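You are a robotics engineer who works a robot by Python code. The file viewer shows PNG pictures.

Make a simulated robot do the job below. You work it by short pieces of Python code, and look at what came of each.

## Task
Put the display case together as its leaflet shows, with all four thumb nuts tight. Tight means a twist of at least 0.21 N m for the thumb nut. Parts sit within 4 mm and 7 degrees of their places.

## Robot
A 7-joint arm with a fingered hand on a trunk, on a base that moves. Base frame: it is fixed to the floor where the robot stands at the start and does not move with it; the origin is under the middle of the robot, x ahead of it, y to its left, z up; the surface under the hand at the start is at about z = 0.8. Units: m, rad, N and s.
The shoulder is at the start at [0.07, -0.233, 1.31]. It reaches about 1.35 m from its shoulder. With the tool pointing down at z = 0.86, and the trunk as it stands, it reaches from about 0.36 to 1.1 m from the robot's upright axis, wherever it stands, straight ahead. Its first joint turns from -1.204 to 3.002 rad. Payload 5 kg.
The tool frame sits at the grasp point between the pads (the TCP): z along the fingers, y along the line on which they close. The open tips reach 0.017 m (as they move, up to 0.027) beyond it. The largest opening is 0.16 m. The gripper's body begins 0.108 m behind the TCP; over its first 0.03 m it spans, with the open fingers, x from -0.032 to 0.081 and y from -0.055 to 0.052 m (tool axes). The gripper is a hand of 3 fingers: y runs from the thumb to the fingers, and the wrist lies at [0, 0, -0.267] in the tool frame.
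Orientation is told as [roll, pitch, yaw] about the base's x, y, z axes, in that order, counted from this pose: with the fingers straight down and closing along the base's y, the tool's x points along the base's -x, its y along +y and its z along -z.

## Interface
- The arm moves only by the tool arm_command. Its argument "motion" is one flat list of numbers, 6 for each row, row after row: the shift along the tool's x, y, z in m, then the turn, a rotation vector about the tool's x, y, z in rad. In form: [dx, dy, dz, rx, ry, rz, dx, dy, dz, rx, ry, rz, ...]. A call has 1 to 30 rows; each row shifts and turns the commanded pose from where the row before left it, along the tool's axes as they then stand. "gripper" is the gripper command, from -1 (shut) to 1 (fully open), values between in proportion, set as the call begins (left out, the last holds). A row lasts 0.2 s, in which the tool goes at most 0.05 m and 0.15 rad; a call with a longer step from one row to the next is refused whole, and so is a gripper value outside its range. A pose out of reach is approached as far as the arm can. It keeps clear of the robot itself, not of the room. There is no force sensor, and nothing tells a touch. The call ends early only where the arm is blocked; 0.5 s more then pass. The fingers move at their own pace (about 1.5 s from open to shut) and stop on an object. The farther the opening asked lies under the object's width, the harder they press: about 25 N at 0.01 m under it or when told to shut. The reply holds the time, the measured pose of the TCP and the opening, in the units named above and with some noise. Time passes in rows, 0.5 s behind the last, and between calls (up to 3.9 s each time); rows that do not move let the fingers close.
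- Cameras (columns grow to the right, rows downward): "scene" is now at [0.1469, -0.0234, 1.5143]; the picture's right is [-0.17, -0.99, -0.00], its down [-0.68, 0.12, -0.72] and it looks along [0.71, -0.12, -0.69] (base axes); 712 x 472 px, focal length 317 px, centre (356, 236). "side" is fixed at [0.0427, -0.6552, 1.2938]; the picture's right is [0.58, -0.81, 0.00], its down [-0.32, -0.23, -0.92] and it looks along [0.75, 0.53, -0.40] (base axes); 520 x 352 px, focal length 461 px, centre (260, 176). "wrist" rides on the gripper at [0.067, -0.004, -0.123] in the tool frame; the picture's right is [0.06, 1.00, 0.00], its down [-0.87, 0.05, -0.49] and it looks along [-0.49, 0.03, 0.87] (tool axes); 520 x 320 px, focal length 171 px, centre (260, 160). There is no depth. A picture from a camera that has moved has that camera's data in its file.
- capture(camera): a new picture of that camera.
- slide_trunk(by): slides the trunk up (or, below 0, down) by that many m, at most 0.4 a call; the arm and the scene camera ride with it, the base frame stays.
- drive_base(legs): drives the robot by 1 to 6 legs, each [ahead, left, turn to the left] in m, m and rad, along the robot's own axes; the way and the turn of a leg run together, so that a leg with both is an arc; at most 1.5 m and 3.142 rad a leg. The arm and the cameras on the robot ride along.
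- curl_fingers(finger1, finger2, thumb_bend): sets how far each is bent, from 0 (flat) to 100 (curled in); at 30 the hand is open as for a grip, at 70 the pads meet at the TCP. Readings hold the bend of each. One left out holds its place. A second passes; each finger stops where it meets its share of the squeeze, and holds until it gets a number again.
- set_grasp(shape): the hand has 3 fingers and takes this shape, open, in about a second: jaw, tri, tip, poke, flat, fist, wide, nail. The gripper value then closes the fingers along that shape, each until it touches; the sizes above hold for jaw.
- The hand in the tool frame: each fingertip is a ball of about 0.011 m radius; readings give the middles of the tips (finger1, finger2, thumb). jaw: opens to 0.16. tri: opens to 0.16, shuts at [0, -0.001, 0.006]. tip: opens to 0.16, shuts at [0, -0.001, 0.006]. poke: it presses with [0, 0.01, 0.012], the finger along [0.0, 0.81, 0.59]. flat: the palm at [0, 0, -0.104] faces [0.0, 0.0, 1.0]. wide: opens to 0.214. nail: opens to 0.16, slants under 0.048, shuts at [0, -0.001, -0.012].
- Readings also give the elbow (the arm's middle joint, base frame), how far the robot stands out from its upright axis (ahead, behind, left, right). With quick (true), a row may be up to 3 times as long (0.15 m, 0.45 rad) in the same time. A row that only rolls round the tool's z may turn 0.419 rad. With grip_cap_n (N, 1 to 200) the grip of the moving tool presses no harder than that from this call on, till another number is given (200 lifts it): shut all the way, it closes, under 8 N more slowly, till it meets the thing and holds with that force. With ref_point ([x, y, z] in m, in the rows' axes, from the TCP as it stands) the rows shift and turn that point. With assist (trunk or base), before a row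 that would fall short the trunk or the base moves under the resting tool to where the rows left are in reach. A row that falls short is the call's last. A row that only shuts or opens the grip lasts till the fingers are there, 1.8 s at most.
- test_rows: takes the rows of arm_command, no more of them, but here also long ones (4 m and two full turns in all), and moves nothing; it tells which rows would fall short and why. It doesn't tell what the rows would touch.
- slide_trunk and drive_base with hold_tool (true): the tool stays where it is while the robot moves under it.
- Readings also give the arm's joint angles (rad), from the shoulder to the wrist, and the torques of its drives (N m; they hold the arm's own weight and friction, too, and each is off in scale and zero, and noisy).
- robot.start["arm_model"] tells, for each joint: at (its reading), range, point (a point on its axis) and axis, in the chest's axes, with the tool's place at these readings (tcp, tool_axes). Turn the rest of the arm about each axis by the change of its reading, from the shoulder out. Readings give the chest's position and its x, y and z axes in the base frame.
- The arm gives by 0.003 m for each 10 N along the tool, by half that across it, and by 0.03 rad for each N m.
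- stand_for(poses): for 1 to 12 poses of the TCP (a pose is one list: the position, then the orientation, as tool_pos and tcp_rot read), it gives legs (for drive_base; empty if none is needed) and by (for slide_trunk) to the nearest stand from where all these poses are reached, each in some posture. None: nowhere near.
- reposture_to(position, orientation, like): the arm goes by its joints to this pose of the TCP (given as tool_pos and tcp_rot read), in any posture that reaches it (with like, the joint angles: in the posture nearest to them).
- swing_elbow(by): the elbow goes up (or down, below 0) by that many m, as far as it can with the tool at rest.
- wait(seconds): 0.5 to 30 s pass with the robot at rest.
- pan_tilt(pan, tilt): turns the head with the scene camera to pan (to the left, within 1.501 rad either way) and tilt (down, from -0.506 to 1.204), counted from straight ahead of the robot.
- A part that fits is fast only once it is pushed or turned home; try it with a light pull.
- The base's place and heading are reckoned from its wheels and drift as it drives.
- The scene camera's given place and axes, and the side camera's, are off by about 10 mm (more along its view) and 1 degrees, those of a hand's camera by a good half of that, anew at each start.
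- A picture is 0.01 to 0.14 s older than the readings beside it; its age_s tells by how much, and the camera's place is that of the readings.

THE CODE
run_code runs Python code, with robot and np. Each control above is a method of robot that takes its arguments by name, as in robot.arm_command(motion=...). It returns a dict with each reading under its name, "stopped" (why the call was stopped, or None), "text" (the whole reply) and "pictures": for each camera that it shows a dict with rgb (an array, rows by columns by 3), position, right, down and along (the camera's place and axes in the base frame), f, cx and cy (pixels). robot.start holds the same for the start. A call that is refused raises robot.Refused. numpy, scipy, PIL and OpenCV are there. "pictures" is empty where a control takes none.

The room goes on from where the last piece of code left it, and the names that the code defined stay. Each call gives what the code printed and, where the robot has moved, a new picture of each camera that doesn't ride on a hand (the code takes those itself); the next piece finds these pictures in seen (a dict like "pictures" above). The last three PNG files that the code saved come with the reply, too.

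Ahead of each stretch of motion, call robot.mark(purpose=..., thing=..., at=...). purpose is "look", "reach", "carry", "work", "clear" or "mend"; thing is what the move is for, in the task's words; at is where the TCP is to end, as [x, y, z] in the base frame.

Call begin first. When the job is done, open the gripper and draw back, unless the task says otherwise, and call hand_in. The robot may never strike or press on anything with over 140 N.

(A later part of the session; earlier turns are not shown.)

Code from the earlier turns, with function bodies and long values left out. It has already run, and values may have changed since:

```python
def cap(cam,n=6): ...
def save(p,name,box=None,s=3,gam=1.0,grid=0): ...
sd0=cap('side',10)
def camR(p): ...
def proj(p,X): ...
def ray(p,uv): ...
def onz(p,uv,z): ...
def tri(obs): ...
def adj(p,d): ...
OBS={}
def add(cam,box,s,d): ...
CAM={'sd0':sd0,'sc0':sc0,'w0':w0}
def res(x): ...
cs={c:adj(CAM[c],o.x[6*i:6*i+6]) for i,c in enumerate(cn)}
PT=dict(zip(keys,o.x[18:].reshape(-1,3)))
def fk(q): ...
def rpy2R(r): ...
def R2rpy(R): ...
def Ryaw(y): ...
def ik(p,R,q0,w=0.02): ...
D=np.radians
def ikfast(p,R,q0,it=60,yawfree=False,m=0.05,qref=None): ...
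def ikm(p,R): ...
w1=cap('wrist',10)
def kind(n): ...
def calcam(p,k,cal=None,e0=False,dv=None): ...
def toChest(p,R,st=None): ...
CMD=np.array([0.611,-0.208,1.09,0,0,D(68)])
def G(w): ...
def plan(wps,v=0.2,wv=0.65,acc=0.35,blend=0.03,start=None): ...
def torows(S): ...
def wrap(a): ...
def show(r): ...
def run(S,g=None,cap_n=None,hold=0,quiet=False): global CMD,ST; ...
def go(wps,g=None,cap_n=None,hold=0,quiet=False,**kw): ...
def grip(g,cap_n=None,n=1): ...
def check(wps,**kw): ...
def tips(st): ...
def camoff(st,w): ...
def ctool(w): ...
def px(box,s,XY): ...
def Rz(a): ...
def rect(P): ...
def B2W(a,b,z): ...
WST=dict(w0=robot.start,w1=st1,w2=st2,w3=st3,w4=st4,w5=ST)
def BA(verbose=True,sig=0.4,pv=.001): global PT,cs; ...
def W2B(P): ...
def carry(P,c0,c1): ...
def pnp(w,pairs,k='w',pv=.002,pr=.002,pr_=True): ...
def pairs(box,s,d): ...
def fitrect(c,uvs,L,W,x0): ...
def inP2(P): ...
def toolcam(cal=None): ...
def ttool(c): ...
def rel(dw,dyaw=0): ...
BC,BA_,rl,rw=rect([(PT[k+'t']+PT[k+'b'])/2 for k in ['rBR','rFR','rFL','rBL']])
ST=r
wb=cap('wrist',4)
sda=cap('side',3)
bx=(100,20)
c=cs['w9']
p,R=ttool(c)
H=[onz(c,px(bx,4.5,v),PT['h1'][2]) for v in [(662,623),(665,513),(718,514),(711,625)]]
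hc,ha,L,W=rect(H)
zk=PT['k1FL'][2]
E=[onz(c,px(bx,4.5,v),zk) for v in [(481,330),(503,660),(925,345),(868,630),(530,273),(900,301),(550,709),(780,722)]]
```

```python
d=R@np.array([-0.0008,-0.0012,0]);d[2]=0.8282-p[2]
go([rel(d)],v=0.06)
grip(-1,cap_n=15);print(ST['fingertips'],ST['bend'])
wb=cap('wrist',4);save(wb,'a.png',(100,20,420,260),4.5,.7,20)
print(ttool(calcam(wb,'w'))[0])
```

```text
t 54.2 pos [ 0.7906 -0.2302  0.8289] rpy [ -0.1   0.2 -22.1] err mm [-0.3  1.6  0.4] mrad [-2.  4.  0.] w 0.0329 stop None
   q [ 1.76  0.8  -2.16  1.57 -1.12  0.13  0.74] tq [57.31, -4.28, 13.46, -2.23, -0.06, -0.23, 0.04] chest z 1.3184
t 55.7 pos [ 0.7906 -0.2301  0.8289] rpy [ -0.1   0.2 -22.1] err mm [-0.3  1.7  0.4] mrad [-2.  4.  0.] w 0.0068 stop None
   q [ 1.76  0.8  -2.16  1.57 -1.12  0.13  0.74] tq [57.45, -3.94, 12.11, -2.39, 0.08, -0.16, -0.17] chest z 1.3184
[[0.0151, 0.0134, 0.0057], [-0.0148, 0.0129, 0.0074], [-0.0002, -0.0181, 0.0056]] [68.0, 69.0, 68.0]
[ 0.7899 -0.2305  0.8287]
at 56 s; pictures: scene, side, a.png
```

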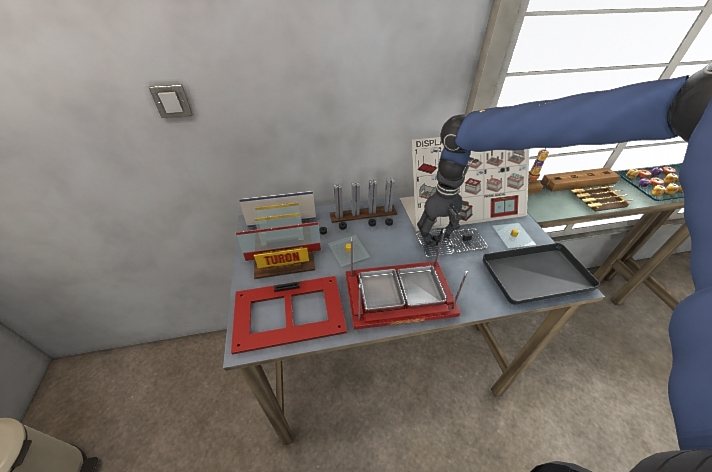

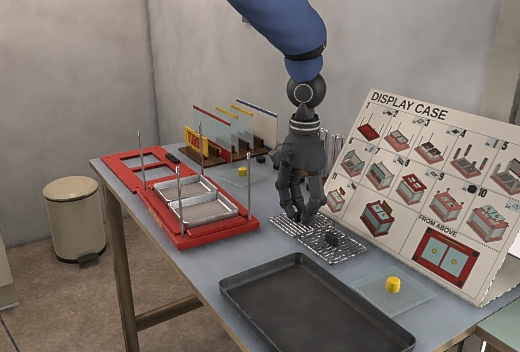

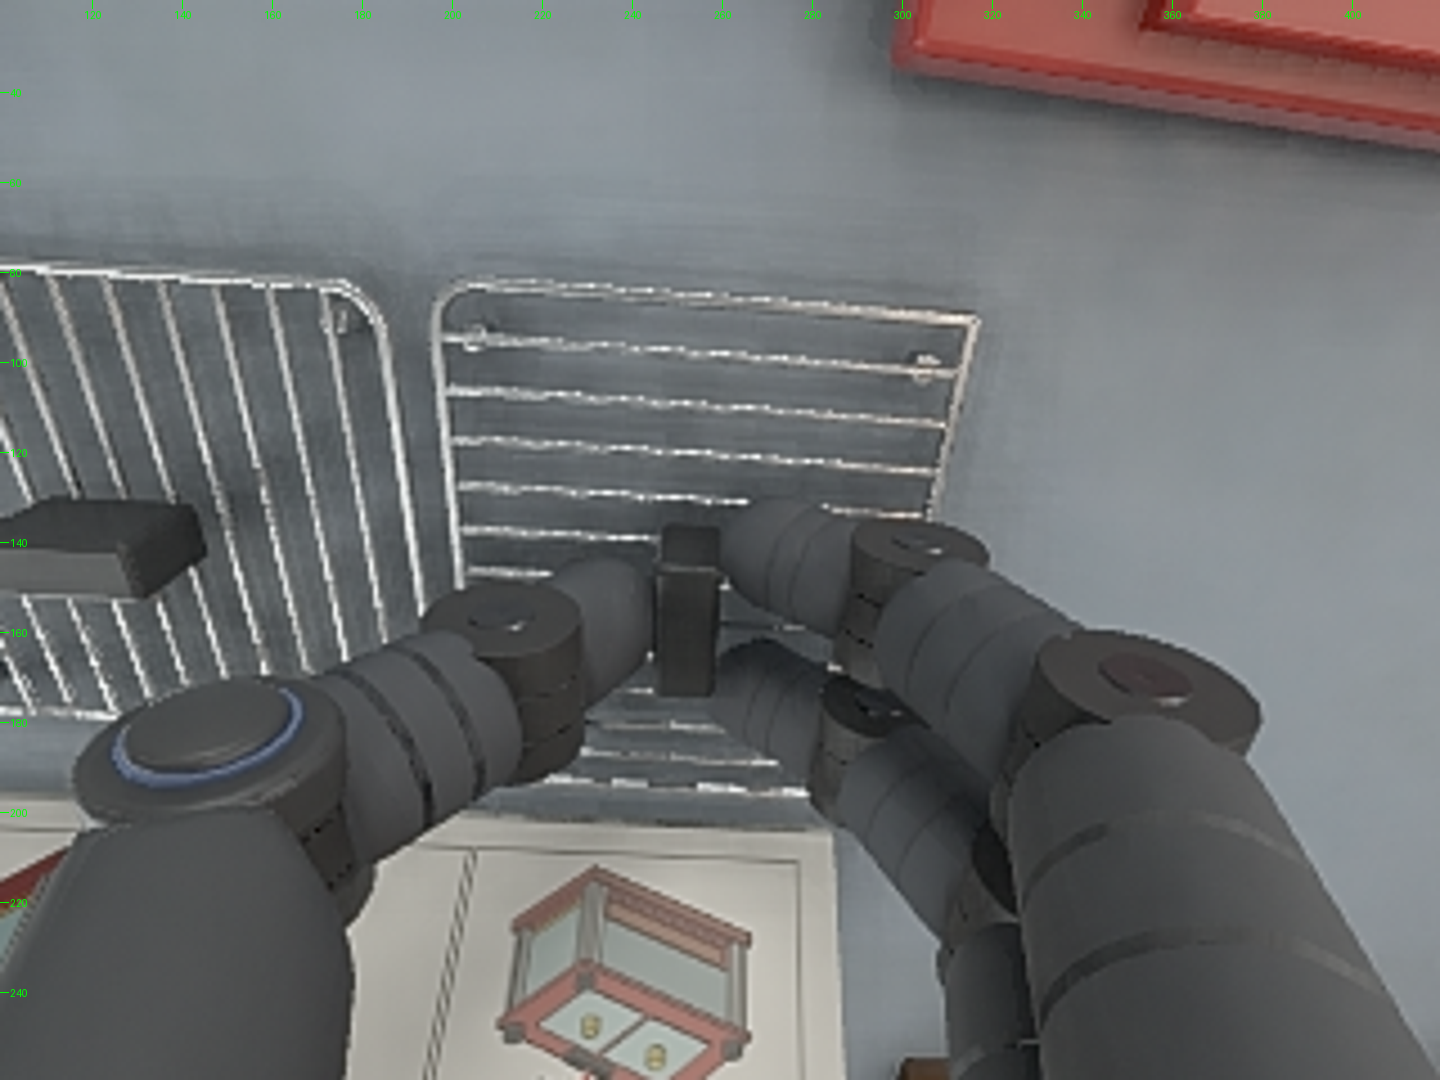

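```python
yaw=BA_+D(0.4)
tg=B2W(0.001,0.0551,0)-Ryaw(yaw)@np.array([0,-.0023,0])
robot.mark(purpose='carry',thing='first wire rack',at=[tg[0],tg[1],0.85])
wps=[(CMD[0],CMD[1],1.035,CMD[5]),(tg[0],tg[1],1.035,yaw),(tg[0],tg[1],0.877,yaw)]
check(wps,blend=0.02)
go(wps,blend=0.02,v=0.2,hold=1)
wc=cap('wrist',4);save(wc,'a.png',(80,20,420,260),4.5,.8,20);print(ctool(wc)[0])
```

```text
19 rows; every row is in reach
t 59.9 pos [0.722  0.0442 0.8774] rpy [ -0.1   0.3 -24.7] err mm [0.9 0.3 0.4] mrad [-2.  5.  4.] w 0.0062 stop None
   q [ 1.86  0.65 -2.14  2.09 -1.13  0.01  1.41] tq [52.54, -3.27, 12.22, -1.4, 0.12, -0.25, -0.02] chest z 1.3109
[0.7229 0.0435 0.8772]
at 60 s; pictures: scene, side, a.png
```

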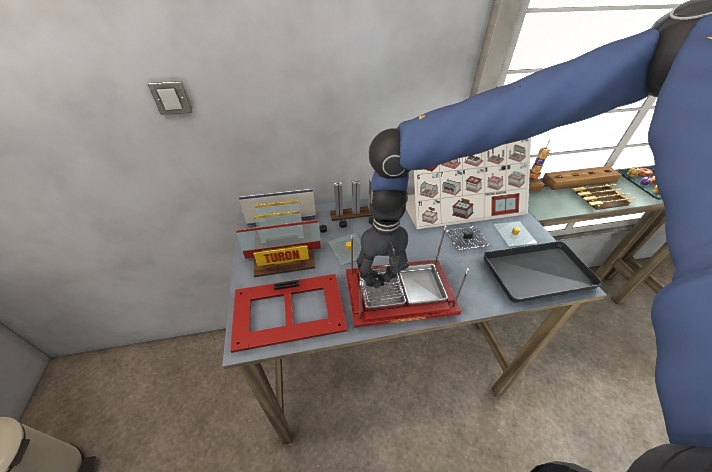

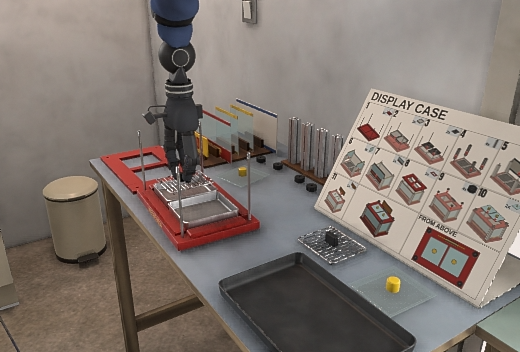

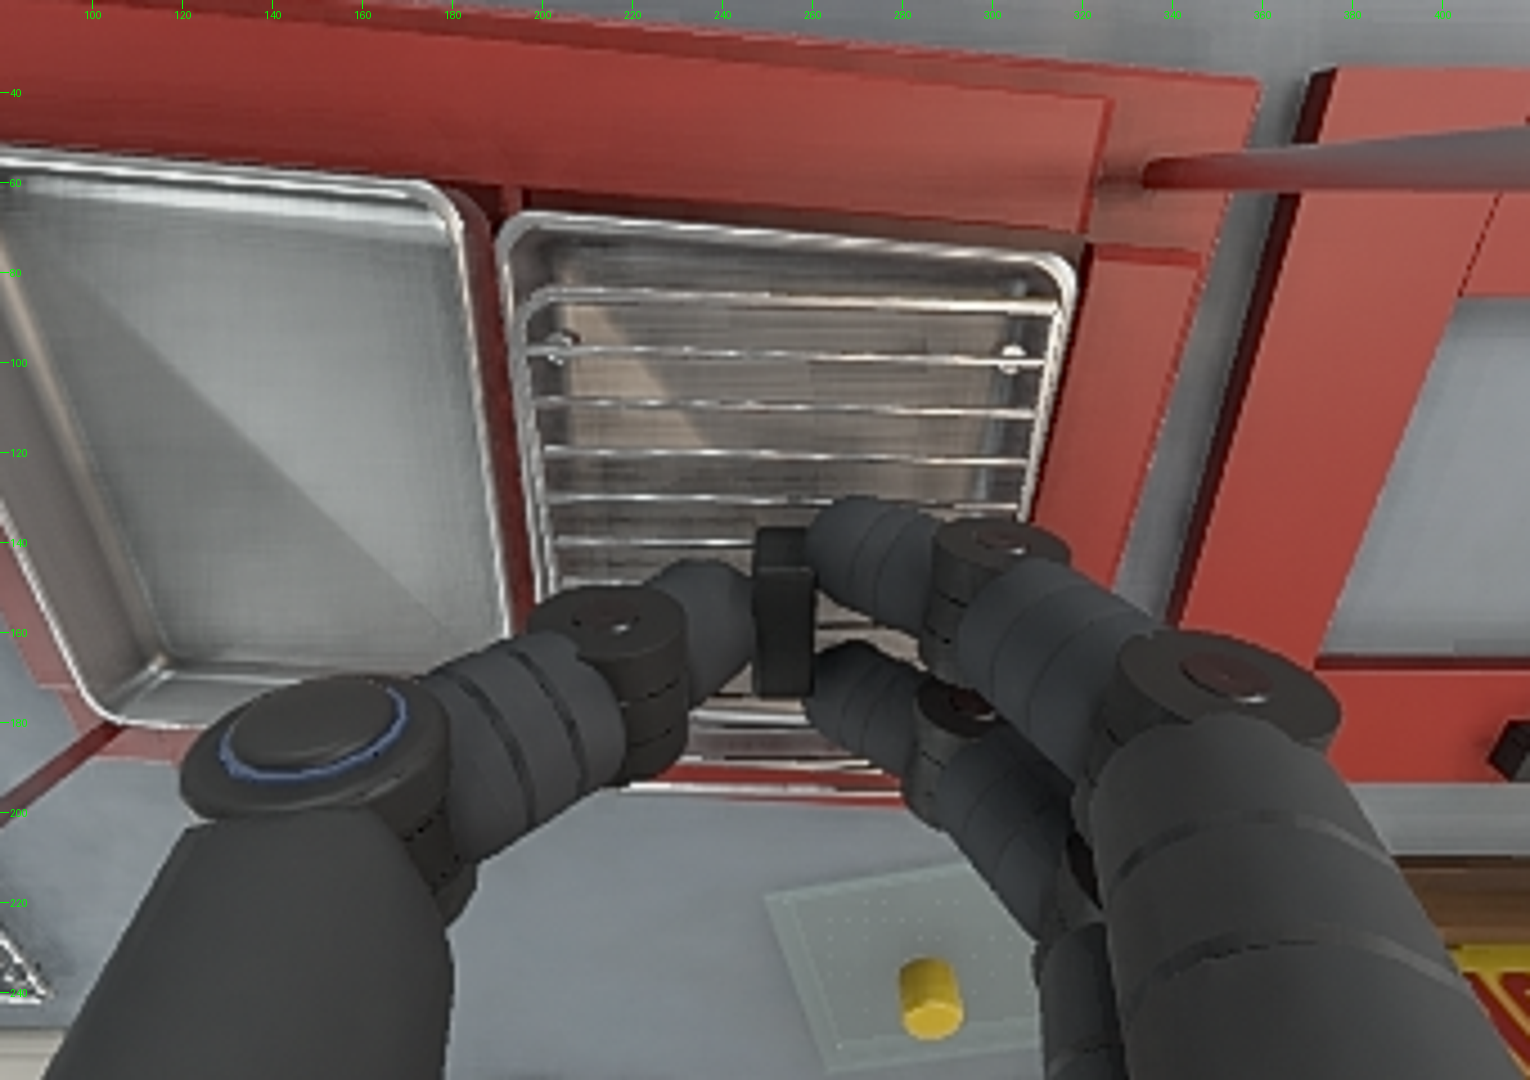

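```python
bx=(80,20)
CAM['w10']=wc;WST['w10']=ST
add('w10',bx,4.5,dict(bFL=(1260,80),rFLb=(1160,174),kL=(932,1011),fFR=(1336,68)))
BA(['bFL','rFLb','kL','fFR'],pv=.0015)
BC,BA_,rl,rw=rect([(PT[k+'t']+PT[k+'b'])/2 for k in ['rBR','rFR','rFL','rBL']]);print(BC,np.degrees(BA_),rl,rw)
c=cs['w10'];p,R=ttool(c);print(W2B(p))
for nm,z,L in [('rack',p[2]-0.0205,[(570,293),(1040,307),(525,340),(548,590),(1052,325),(1025,510),(640,789),(890,793)]),('pan',.842,[(540,216),(1030,262),(503,270),(537,600),(1070,300),(1042,450),(690,763),(880,768)]),('pan1',.842,[(0,152),(410,184),(458,235),(507,630),(0,515),(85,700),(120,722),(200,724)])]:
    print(nm,np.array([W2B(onz(c,px(bx,4.5,v),z))[:2] for v in L]).round(4).tolist())
```

```text
cal {'w': array([ 0.0037, -0.0048,  0.0013, -0.0082,  0.0047,  0.0001]), 'sc': array([ 0.0004, -0.0066, -0.0173,  0.0007,  0.0171, -0.0007]), 'sd': array([-0.0076,  0.0098, -0.025 , -0.0014,  0.008 ,  0.001 ]), 'e': array([-0.0048,  0.003 , -0.0127])} 
sd w [0.0008 0.0022 0.0039 0.0014 0.0019 0.0028] cost 128.42960703249162 442
rFLb [0.6818 0.1371 0.8218] [1.2 1.3 4.6] {'sd0': [0.3, 0.7]}
fFR [0.6779 0.178  0.8084] [1.4 1.4 4.6] {'sc0': [-0.6, -0.2], 'w8': [1.1, -0.9]}
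bFL [0.6734 0.1581 0.8197] [1.3 1.3 4.6] {'sd0': [-0.6, 0.1], 'sc0': [0.1, -0.8], 'sc1': [0.6, 0.1]}
kL [0.9146 0.0208 0.827 ] [1.4 1.3 4.6] {'sd0': [-0.6, 0.1]}
[ 0.6957 -0.0073  0.8968] -25.346902347388067 0.14896152003783092 0.24857815410012574
[0.0035 0.0571 0.879 ]
rack [[-0.0485, 0.0169], [-0.0522, 0.0959], [-0.0404, 0.0086], [0.008, 0.0081], [-0.0495, 0.0986], [-0.0162, 0.1011], [0.0597, 0.0249], [0.0566, 0.0843]]
pan [[-0.0587, 0.0081], [-0.0579, 0.0971], [-0.0493, 0.0004], [0.0195, -0.0002], [-0.0521, 0.106], [-0.0234, 0.1072], [0.0648, 0.0346], [0.0628, 0.084]]
pan1 [[-0.0616, -0.0837], [-0.062, -0.0142], [-0.0545, -0.007], [0.028, -0.008], [0.0072, -0.1132], [0.0557, -0.1138], [0.062, -0.1077], [0.0612, -0.088]]
at 60 s; pictures: none, as the robot has not moved
```

```python
d=Rz(BA_)@np.array([-0.0012,-0.002,0])
go([rel(d+[0,0,-.006],D(-2.3)),rel(d+[0,0,-0.0285],D(-2.3))],v=0.04,blend=0.004)
robot.mark(purpose='clear',thing='first wire rack',at=list(CMD[:3]))
grip(G(0.032),cap_n=200)
wd=cap('wrist',3);save(wd,'a.png',(80,0,420,260),4.5,.8,20);print(ST['fingertips'])
```

```text
t 61.1 pos [0.7195 0.0431 0.8526] rpy [ -0.1   0.1 -27. ] err mm [0.3 0.5 4.1] mrad [-1.  2.  3.] w 0.0061 stop None
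   q [ 1.82  0.65 -2.14  2.08 -1.12 -0.02  1.44] tq [44.18, -4.33, 8.61, -1.68, 0.41, -0.71, -0.16] chest z 1.3107
t 62.6 pos [0.7202 0.0444 0.8521] rpy [ -0.1   0.2 -27.1] err mm [1.  1.8 3.6] mrad [-1.  3.  2.] w 0.0377 stop None
   q [ 1.82  0.65 -2.14  2.08 -1.11 -0.02  1.43] tq [46.77, -3.72, 9.8, -1.14, 0.31, -0.2, -0.06] chest z 1.3105
[[0.0145, 0.0284, 0.0052], [-0.0153, 0.0284, 0.0048], [-0.0002, -0.0278, 0.0038]]
at 63 s; pictures: scene, side, a.png
```

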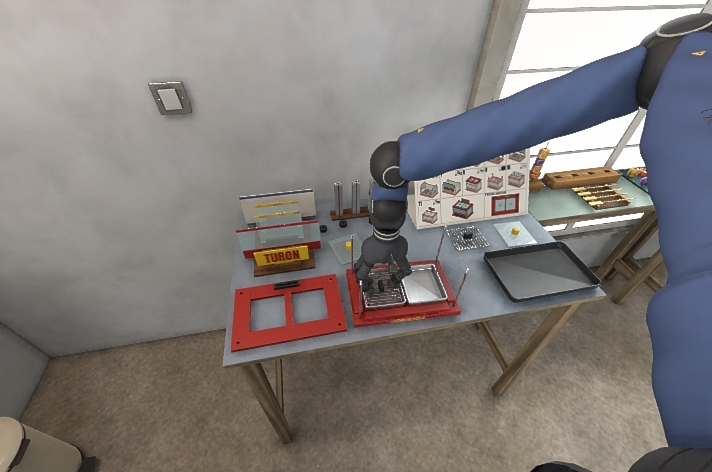

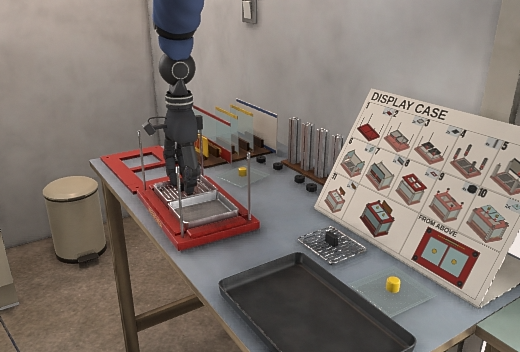

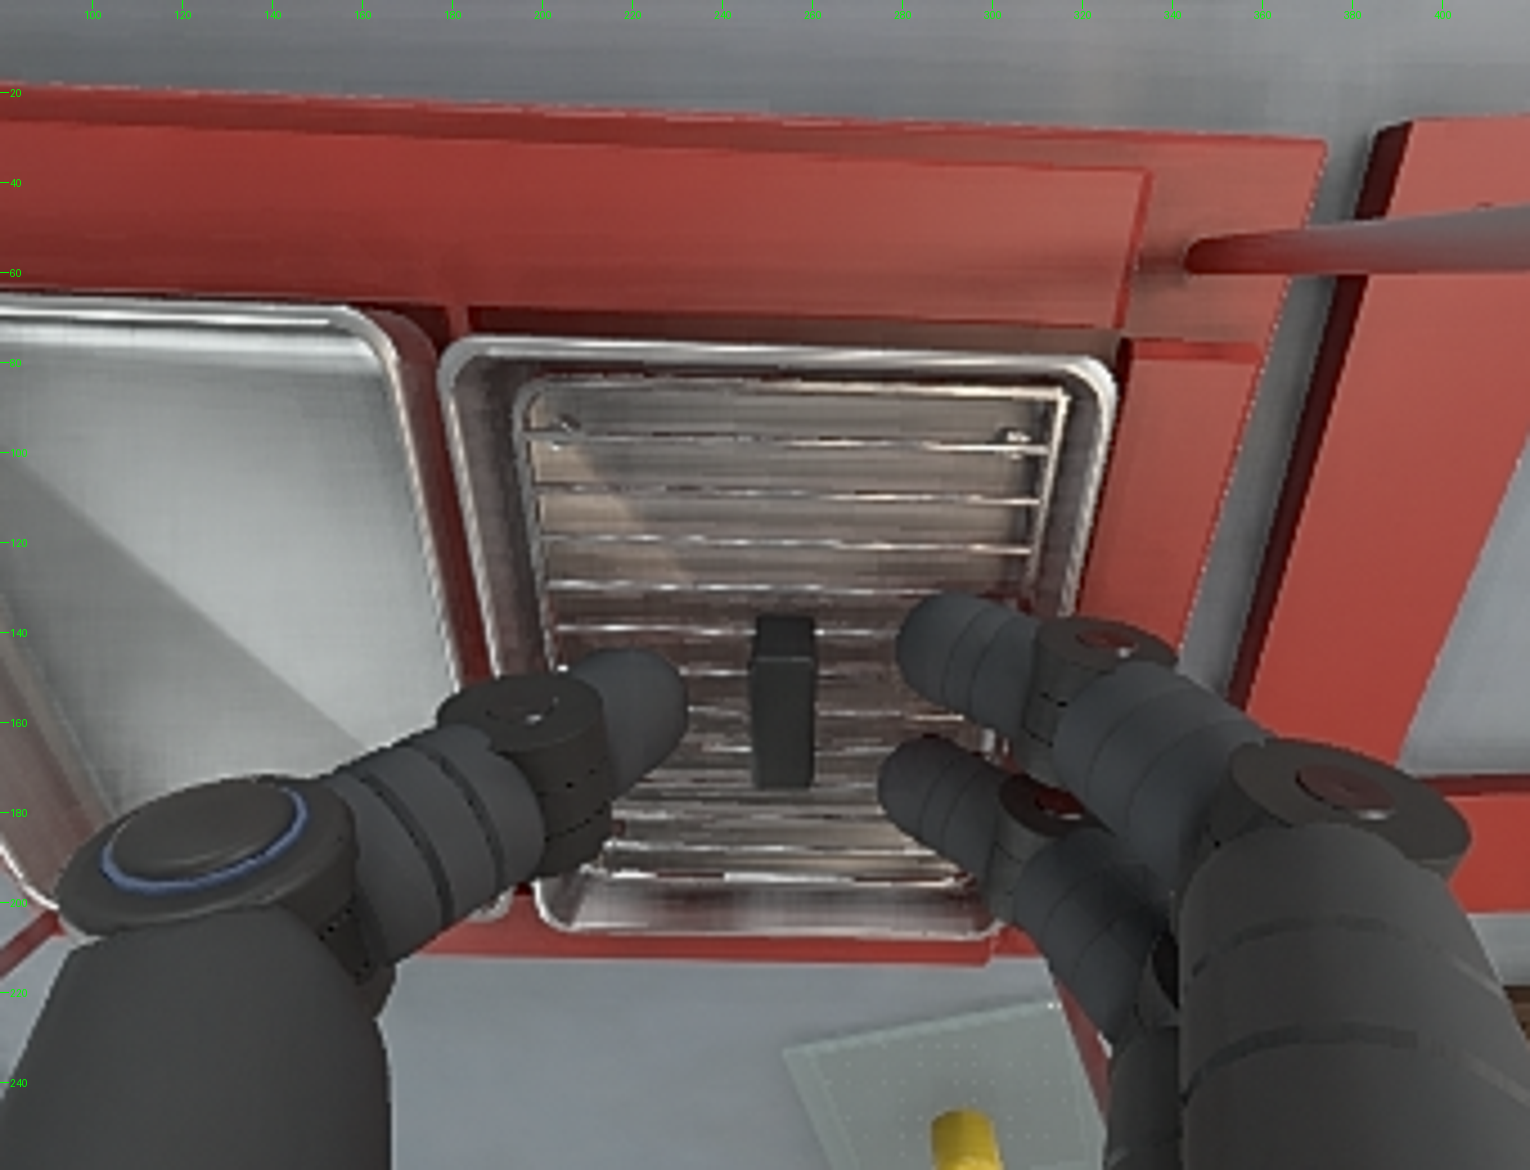

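```python
bx=(80,0)
CAM['w11']=wd;WST['w11']=ST
add('w11',bx,4.5,dict(bFL=(1328,143),rFLb=(1207,256),fFR=(1413,118),cFLo=(1152,171),cFLi=(1122,326),cLFi=(1131,357),cLFo=(1258,360),cBLo=(989,966)))
add('w10',(80,20),4.5,dict(cFLo=(1114,99),cFLi=(1085,234),cLFi=(1095,262),cLFo=(1199,265)))
add('w3',(185,215),11,dict());add('w1',(225,35),6,dict(cFLo=(1256,175),cLFi=(1226,254),cLFo=(1285,257)))
add('w5',(100,20),4.5,dict(cLFi=(855,1037)))
BA(['bFL','rFLb','cFLo','cFLi','cLFi','cLFo'],pv=.0015)
BC,BA_,rl,rw=rect([(PT[k+'t']+PT[k+'b'])/2 for k in ['rBR','rFR','rFL','rBL']]);print(BC,np.degrees(BA_),rl,rw)
for k in ['bFL','rFLb','cFLo','cFLi','cLFi','cLFo']:print(k,W2B(PT[k]))
c=cs['w11'];p,R=ttool(c);print(W2B(p))
for nm,z,L in [('handle',p[2]-0.0003,[(751,658),(816,659),(812,788),(753,787)]),('rack',p[2]-0.0205,[(570,381),(1040,394),(520,420),(552,660),(1062,400),(1030,585),(640,876),(930,881)]),('pan',.842,[(500,344),(1050,366),(447,385),(540,905),(1110,400),(1070,600),(600,931),(950,936)]),('curb',.8285,[(0,287),(440,307),(470,308),(1000,322),(430,953),(980,964),(0,122),(1100,168)])]:
    print(nm,np.array([W2B(onz(c,px(bx,4.5,v),z))[:2] for v in L]).round(4).tolist())
```

```text
cal {'w': array([ 0.0036, -0.0049,  0.0013, -0.0088,  0.0048,  0.0006]), 'sc': array([ 0.0007, -0.0068, -0.0174,  0.0006,  0.0168, -0.0003]), 'sd': array([-0.0076,  0.01  , -0.0253, -0.0012,  0.008 ,  0.0016]), 'e': array([-0.0049,  0.0031, -0.0128])} 
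sd w [0.0007 0.0022 0.0039 0.0014 0.0018 0.0027] cost 141.66559174362732 460
rFLb [0.6817 0.1373 0.8219] [1.1 1.1 4.6] {'sd0': [0.2, 0.7], 'sc0': [0.2, 0.6], 'w1': [0.7, -0.1]}
bFL [0.6735 0.1582 0.82  ] [1.2 1.2 4.6] {'sd0': [-0.6, 0.1], 'sc0': [0.1, -0.8], 'sc1': [0.6, 0.1], 'w11': [-0.2, -0.6]}
cFLo [0.6661 0.1296 0.8262] [1.1 1.3 4.9] {'w1': [0.0, -0.7]}
cFLi [0.686  0.1209 0.8252] [ 2.6  4.1 13.8] {}
cLFi [0.6905 0.1206 0.8284] [1.1 1.1 4.6] {'w10': [-0.3, -1.0], 'w1': [-0.6, 0.7], 'w5': [-0.8, 0.4]}
cLFo [0.6987 0.1389 0.831 ] [1.3 1.5 4.9] {'w1': [0.0, 1.1]}
[ 0.6957 -0.0073  0.8969] -25.35537205492151 0.14905030803279834 0.24855549940712626
bFL [-0.0909  0.14    0.82  ]
rFLb [-0.0746  0.1246  0.8219]
cFLo [-0.0854  0.111   0.8262]
cFLi [-0.0637  0.1117  0.8252]
cLFi [-0.0595  0.1133  0.8284]
cLFo [-0.0599  0.1334  0.831 ]
[0.0011 0.057  0.8521]
handle [[-0.0123, 0.0504], [-0.0125, 0.0615], [0.0143, 0.0618], [0.0145, 0.0507]]
rack [[-0.0528, 0.019], [-0.0535, 0.098], [-0.0463, 0.0098], [-0.001, 0.0093], [-0.0527, 0.1019], [-0.0199, 0.1022], [0.0549, 0.0227], [0.0543, 0.0915]]
pan [[-0.0588, 0.012], [-0.0587, 0.0958], [-0.0528, 0.0029], [0.0549, 0.0023], [-0.0542, 0.1061], [-0.021, 0.1066], [0.0625, 0.0149], [0.0616, 0.0955]]
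curb [[-0.0633, -0.0719], [-0.0629, -0.0017], [-0.0629, 0.0032], [-0.0639, 0.0902], [0.0853, -0.0341], [0.085, 0.1085], [-0.0849, -0.0616], [-0.0851, 0.1021]]
at 63 s; pictures: none, as the robot has not moved
```

```python
yaw=D(-21.7-90);c=PT['h2']
tg=c-Ryaw(yaw)@np.array([0,-.0015,0])
robot.mark(purpose='reach',thing='second wire rack',at=[tg[0],tg[1],0.828])
wps=[(CMD[0],CMD[1],1.02,CMD[5]),(tg[0],tg[1],1.02,yaw),(tg[0],tg[1],0.858,yaw)]
check(wps,blend=[0.025,0.05,.02])
go(wps,blend=[0.025,0.05,.02],v=0.22,hold=1)
wb=cap('wrist',4);save(wb,'a.png',(100,20,420,260),4.5,.7,20);print(ST['fingertips'])
```

```text
24 rows; every row is in reach
t 67.8 pos [ 0.7452 -0.3307  0.8591] rpy [  -0.3   -0.1 -111.7] err mm [-0.2  0.   1.1] mrad [-6. -2.  1.] w 0.0323 stop None
   q [ 1.81  0.91 -2.17  1.5  -1.18  0.17  2.12] tq [54.16, -6.69, 13.34, -3.86, 0.12, -0.33, -0.04] chest z 1.3125
[[0.0148, 0.0271, 0.0061], [-0.0153, 0.0276, 0.0063], [0.0002, -0.0272, 0.0048]]
at 68 s; pictures: scene, side, a.png
```

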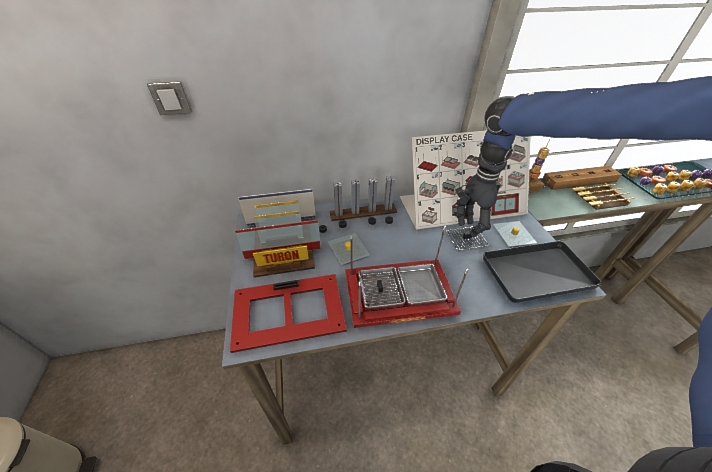

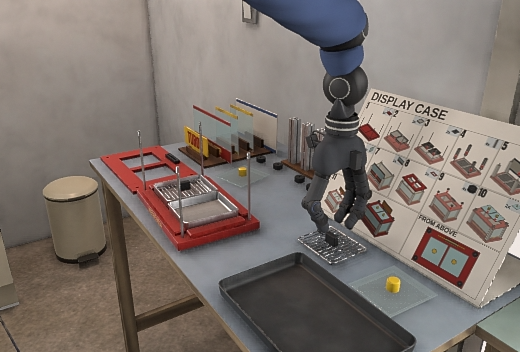

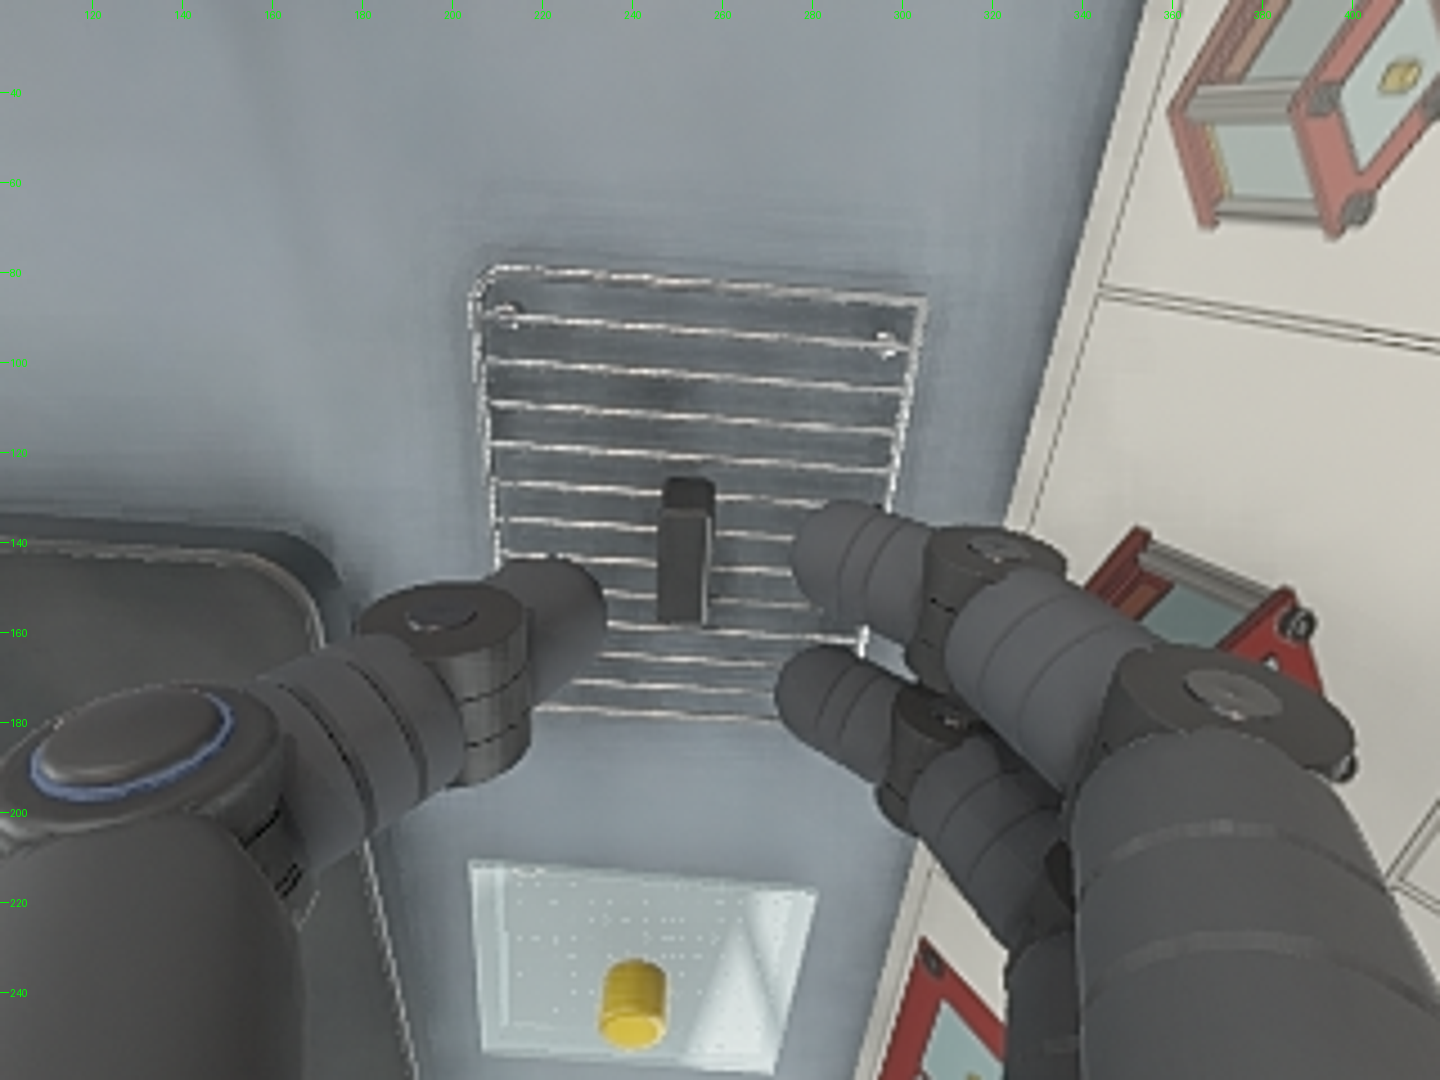

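```python
bx=(100,20)
CAM['w12']=wb;WST['w12']=ST
add('w12',bx,4.5,dict(h2=(684,566),kR=(632,1030),lRBL=(817,891),lRBR=(774,1073),LnFL=(932,963)))
BA(['h2','kR','lRBL','lRBR','LnFL'],pv=.0015)
BC,BA_,rl,rw=rect([(PT[k+'t']+PT[k+'b'])/2 for k in ['rBR','rFR','rFL','rBL']]);print(BC,np.degrees(BA_),rl,rw)
c=cs['w12'];p,R=ttool(c);e=R.T@(PT['h2']-p);print(p,e)
d=R@np.array([e[0],e[1]+0.0015,0]);d[2]=0.8285-p[2]
go([rel(d)],v=0.06)
grip(-1,cap_n=15);print(ST['fingertips'],ST['bend'])
yaw=BA_+D(0.0)
tg=B2W(0.0,-0.057,0)-Ryaw(yaw)@np.array([0,-.002,0])
robot.mark(purpose='carry',thing='second wire rack',at=[tg[0],tg[1],0.852])
wps=[(CMD[0],CMD[1],1.035,CMD[5]),(tg[0],tg[1],1.035,yaw),(tg[0],tg[1],0.877,yaw)]
check(wps,blend=0.02)
go(wps,blend=0.02,v=0.2,hold=1)
wc=cap('wrist',4);save(wc,'a.png',(100,0,440,260),4.5,.8,20);print(ctool(wc)[0])
```

```text
cal {'w': array([ 0.0037, -0.0049,  0.0013, -0.0083,  0.0046,  0.0004]), 'sc': array([ 0.0005, -0.0068, -0.0174,  0.0006,  0.0171, -0.0007]), 'sd': array([-0.0075,  0.0094, -0.0253, -0.0017,  0.0079,  0.0011]), 'e': array([-0.0048,  0.0029, -0.0125])} 
sd w [0.0006 0.0022 0.0039 0.0013 0.0018 0.0027] cost 145.29743069391154 470
kR [ 0.6728 -0.4811  0.8264] [1.1 1.1 4.6] {'w1': [-0.1, 0.7]}
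lRBL [ 0.7426 -0.4593  0.807 ] [1.1 1.1 4.6] {}
lRBR [ 0.701  -0.5487  0.8076] [1.4 1.4 4.6] {'sd0': [0.9, -0.4], 'w12': [-0.8, -0.2]}
h2 [ 0.7438 -0.3301  0.8279] [0.8 0.7 4.6] {'w0': [0.3, 0.6], 'w3': [1.1, 0.2]}
LnFL [ 0.7708 -0.4868  0.8199] [1.2 1.2 4.6] {}
[ 0.6957 -0.0073  0.8969] -25.34483060145589 0.1490315773961284 0.2485602039159795
[ 0.7473 -0.3314  0.8578] [-0.0001 -0.0035  0.0299]
t 68.8 pos [ 0.7431 -0.3282  0.8289] rpy [  -0.3   -0.1 -111.7] err mm [-0.4  1.8  0.2] mrad [-6. -2.  1.] w 0.0323 stop None
   q [ 1.77  0.91 -2.17  1.49 -1.14  0.15  2.12] tq [53.98, -5.49, 13.02, -3.16, 0.08, -0.25, -0.14] chest z 1.3133
t 70.5 pos [ 0.7437 -0.3284  0.8282] rpy [  -0.3   -0.1 -111.7] err mm [ 0.2  1.6 -0.5] mrad [-6. -2.  1.] w 0.0091 stop None
   q [ 1.77  0.91 -2.17  1.49 -1.14  0.15  2.12] tq [54.99, -5.68, 13.54, -2.97, 0.03, -0.32, 0.04] chest z 1.3132
[[0.0155, 0.0134, 0.0065], [-0.0154, 0.0142, 0.0062], [0.0, -0.0151, 0.0043]] [68.0, 68.0, 68.0]
26 rows; every row is in reach
t 76.1 pos [ 0.6731 -0.0564  0.8764] rpy [  0.2   0.2 -25.3] err mm [ 1.   0.6 -0.6] mrad [4. 3. 1.] w 0.0083 stop None
   q [ 1.91  0.84 -2.21  2.1  -1.13  0.01  1.22] tq [48.78, -6.98, 12.83, -1.04, 0.09, -0.24, 0.06] chest z 1.3096
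[ 0.6743 -0.0546  0.8761]
at 76 s; pictures: scene, side, a.png
```

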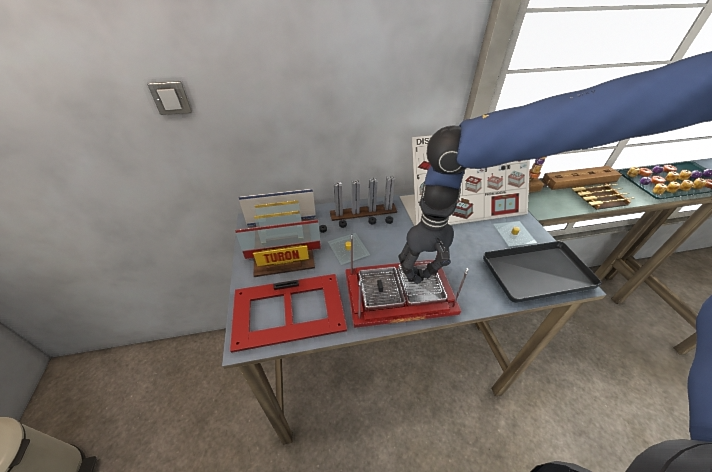

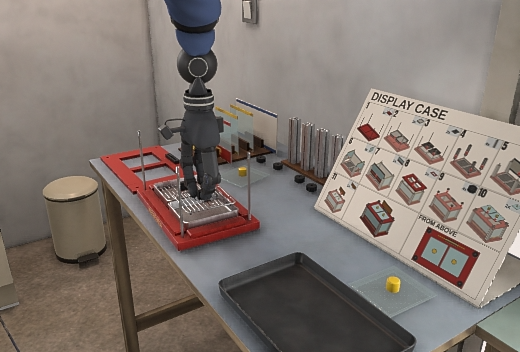

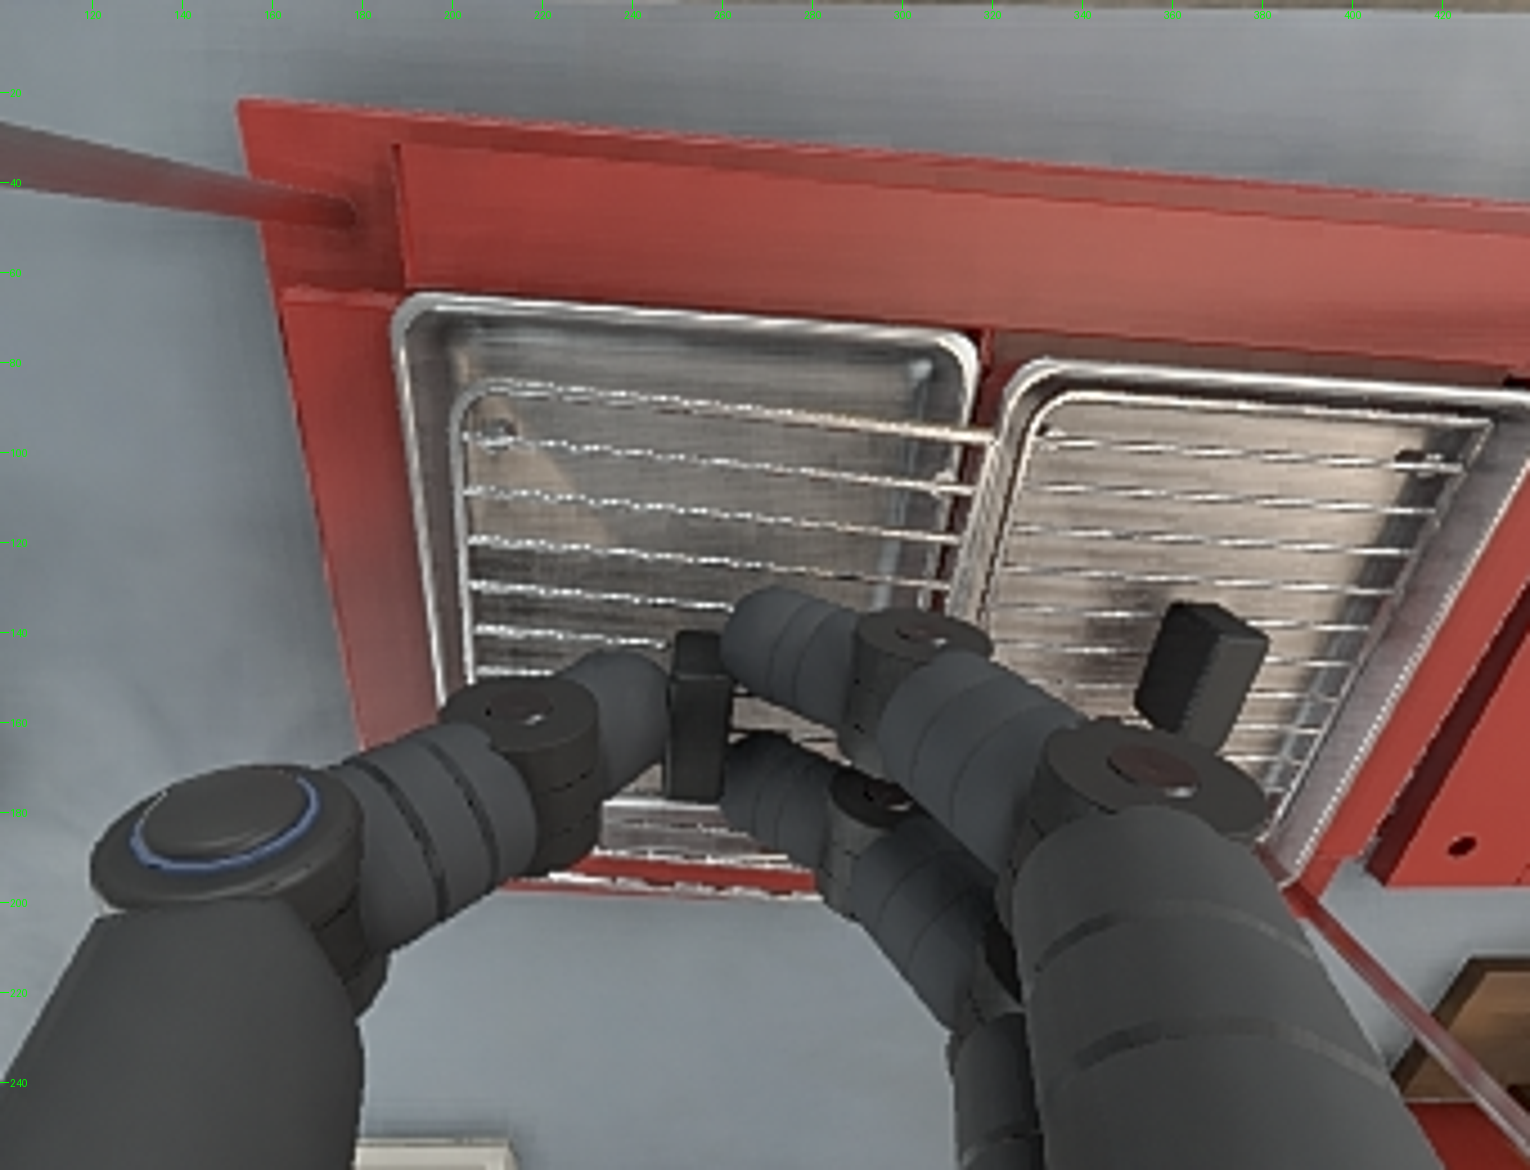

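```python
bx=(100,0)
CAM['w13']=wc;WST['w13']=ST
add('w13',bx,4.5,dict(bFR=(238,99),rFRb=(341,210),hBR=(1463,846),cRFi=(396,306),cRFo=(285,302),fBR=(1386,885)))
BA(['bFR','rFRb','hBR','cRFi','cRFo','fBR'],pv=.0015)
BC,BA_,rl,rw=rect([(PT[k+'t']+PT[k+'b'])/2 for k in ['rBR','rFR','rFL','rBL']]);print(BC,np.degrees(BA_),rl,rw)
c=cs['w13'];p,R=ttool(c);print(W2B(p))
def bpts(c,bx,s,z,L): return np.array([W2B(onz(c,px(bx,s,v),z))[:2] for v in L]).round(4).tolist()
for nm,z,L in [('handle',p[2]+0.001,[(671,674),(734,677),(724,802),(667,797)]),('rack',p[2]-0.0195,[(520,385),(980,436),(456,430),(472,660),(990,470),(953,600),(570,878),(800,892)]),('pan',.842,[(440,301),(930,336),(396,345),(442,700),(972,370),(950,500),(620,853),(790,861)]),('curb',.8285,[(410,288),(980,326),(400,145),(1500,232),(560,893),(810,901)])]:
    print(nm,bpts(c,bx,4.5,z,L))
```

```text
cal {'w': array([ 0.0036, -0.0049,  0.0014, -0.0085,  0.0049,  0.0007]), 'sc': array([ 0.0004, -0.0068, -0.0177,  0.0005,  0.0171, -0.0006]), 'sd': array([-0.0073,  0.0094, -0.0253, -0.0017,  0.0077,  0.0014]), 'e': array([-0.0049,  0.0028, -0.0124])} 
sd w [0.0006 0.0022 0.0039 0.0013 0.0018 0.0026] cost 155.56439020358877 482
rFRb [ 0.5753 -0.0879  0.8208] [0.7 0.8 4.5] {'sd0': [0.2, 0.6], 'sc1': [-0.7, -0.1]}
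hBR [0.8385 0.1331 0.8094] [1.4 1.3 4.6] {}
fBR [0.8479 0.112  0.8082] [1.5 1.3 4.6] {}
bFR [ 0.5541 -0.096   0.8198] [0.7 0.8 4.5] {'sc0': [-0.6, 0.2], 'w2': [0.1, 1.1]}
cRFo [ 0.5833 -0.1032  0.8277] [0.7 0.7 4.5] {'w3': [0.3, 0.8], 'w13': [-0.1, -2.1]}
cRFi [ 0.5928 -0.0842  0.8288] [0.7 0.8 4.5] {'w5': [-0.7, -0.2], 'w13': [0.1, -0.6]}
[ 0.6956 -0.0072  0.8969] -25.343294963079536 0.1491022478020067 0.24872136712804996
[ 0.002  -0.0522  0.8759]
handle [[-0.009, -0.0575], [-0.0091, -0.0467], [0.0173, -0.0466], [0.0168, -0.0573]]
rack [[-0.0507, -0.085], [-0.0477, -0.0067], [-0.0428, -0.0963], [0.0006, -0.0976], [-0.0422, -0.0036], [-0.0179, -0.0048], [0.0561, -0.0799], [0.0572, -0.0253]]
pan [[-0.0615, -0.1013], [-0.0618, -0.0147], [-0.054, -0.1099], [0.0182, -0.1097], [-0.0568, -0.0059], [-0.0333, -0.0049], [0.0599, -0.0696], [0.0599, -0.0262]]
curb [[-0.0628, -0.1108], [-0.0636, -0.0019], [-0.0846, -0.1097], [-0.0853, 0.0905], [0.0868, -0.088], [0.0856, -0.0163]]
at 76 s; pictures: none, as the robot has not moved
```

```python
d=Rz(BA_)@np.array([-0.0043,-0.0056,0])
go([rel(d+[0,0,-.003],D(2)),rel(d+[0,0,-0.024],D(2))],v=0.04,blend=0.003)
robot.mark(purpose='clear',thing='second wire rack',at=list(CMD[:3]))
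grip(G(0.042),cap_n=200)
wd=cap('wrist',3);save(wd,'a.png',(100,0,440,260),4.5,.8,20);print(ST['fingertips'])
save(w1,'b.png',(285,195,365,260),16,.8,10)
save(sd0,'c.png',(275,105,355,195),14,.8,10)
```

```text
t 77.6 pos [ 0.6645 -0.0589  0.8529] rpy [  0.3   0.2 -23.4] err mm [-1.3  1.4 -0.1] mrad [ 5.  4. -1.] w 0.0081 stop None
   q [ 1.83  0.88 -2.15  2.09 -1.16 -0.04  1.17] tq [46.61, -5.03, 11.81, -0.76, 0.02, -0.22, 0.02] chest z 1.3119
t 79.1 pos [ 0.6646 -0.0589  0.8525] rpy [  0.3   0.2 -23.4] err mm [-1.2  1.4 -0.5] mrad [ 6.  3. -2.] w 0.045 stop None
   q [ 1.82  0.88 -2.15  2.09 -1.16 -0.04  1.16] tq [46.74, -5.64, 11.69, -0.06, 0.16, -0.3, -0.07] chest z 1.3118
[[0.0144, 0.0283, 0.0058], [-0.0156, 0.0284, 0.0058], [-0.0005, -0.0356, 0.0035]]
at 79 s; pictures: scene, side, a.png, b.png, c.png
```

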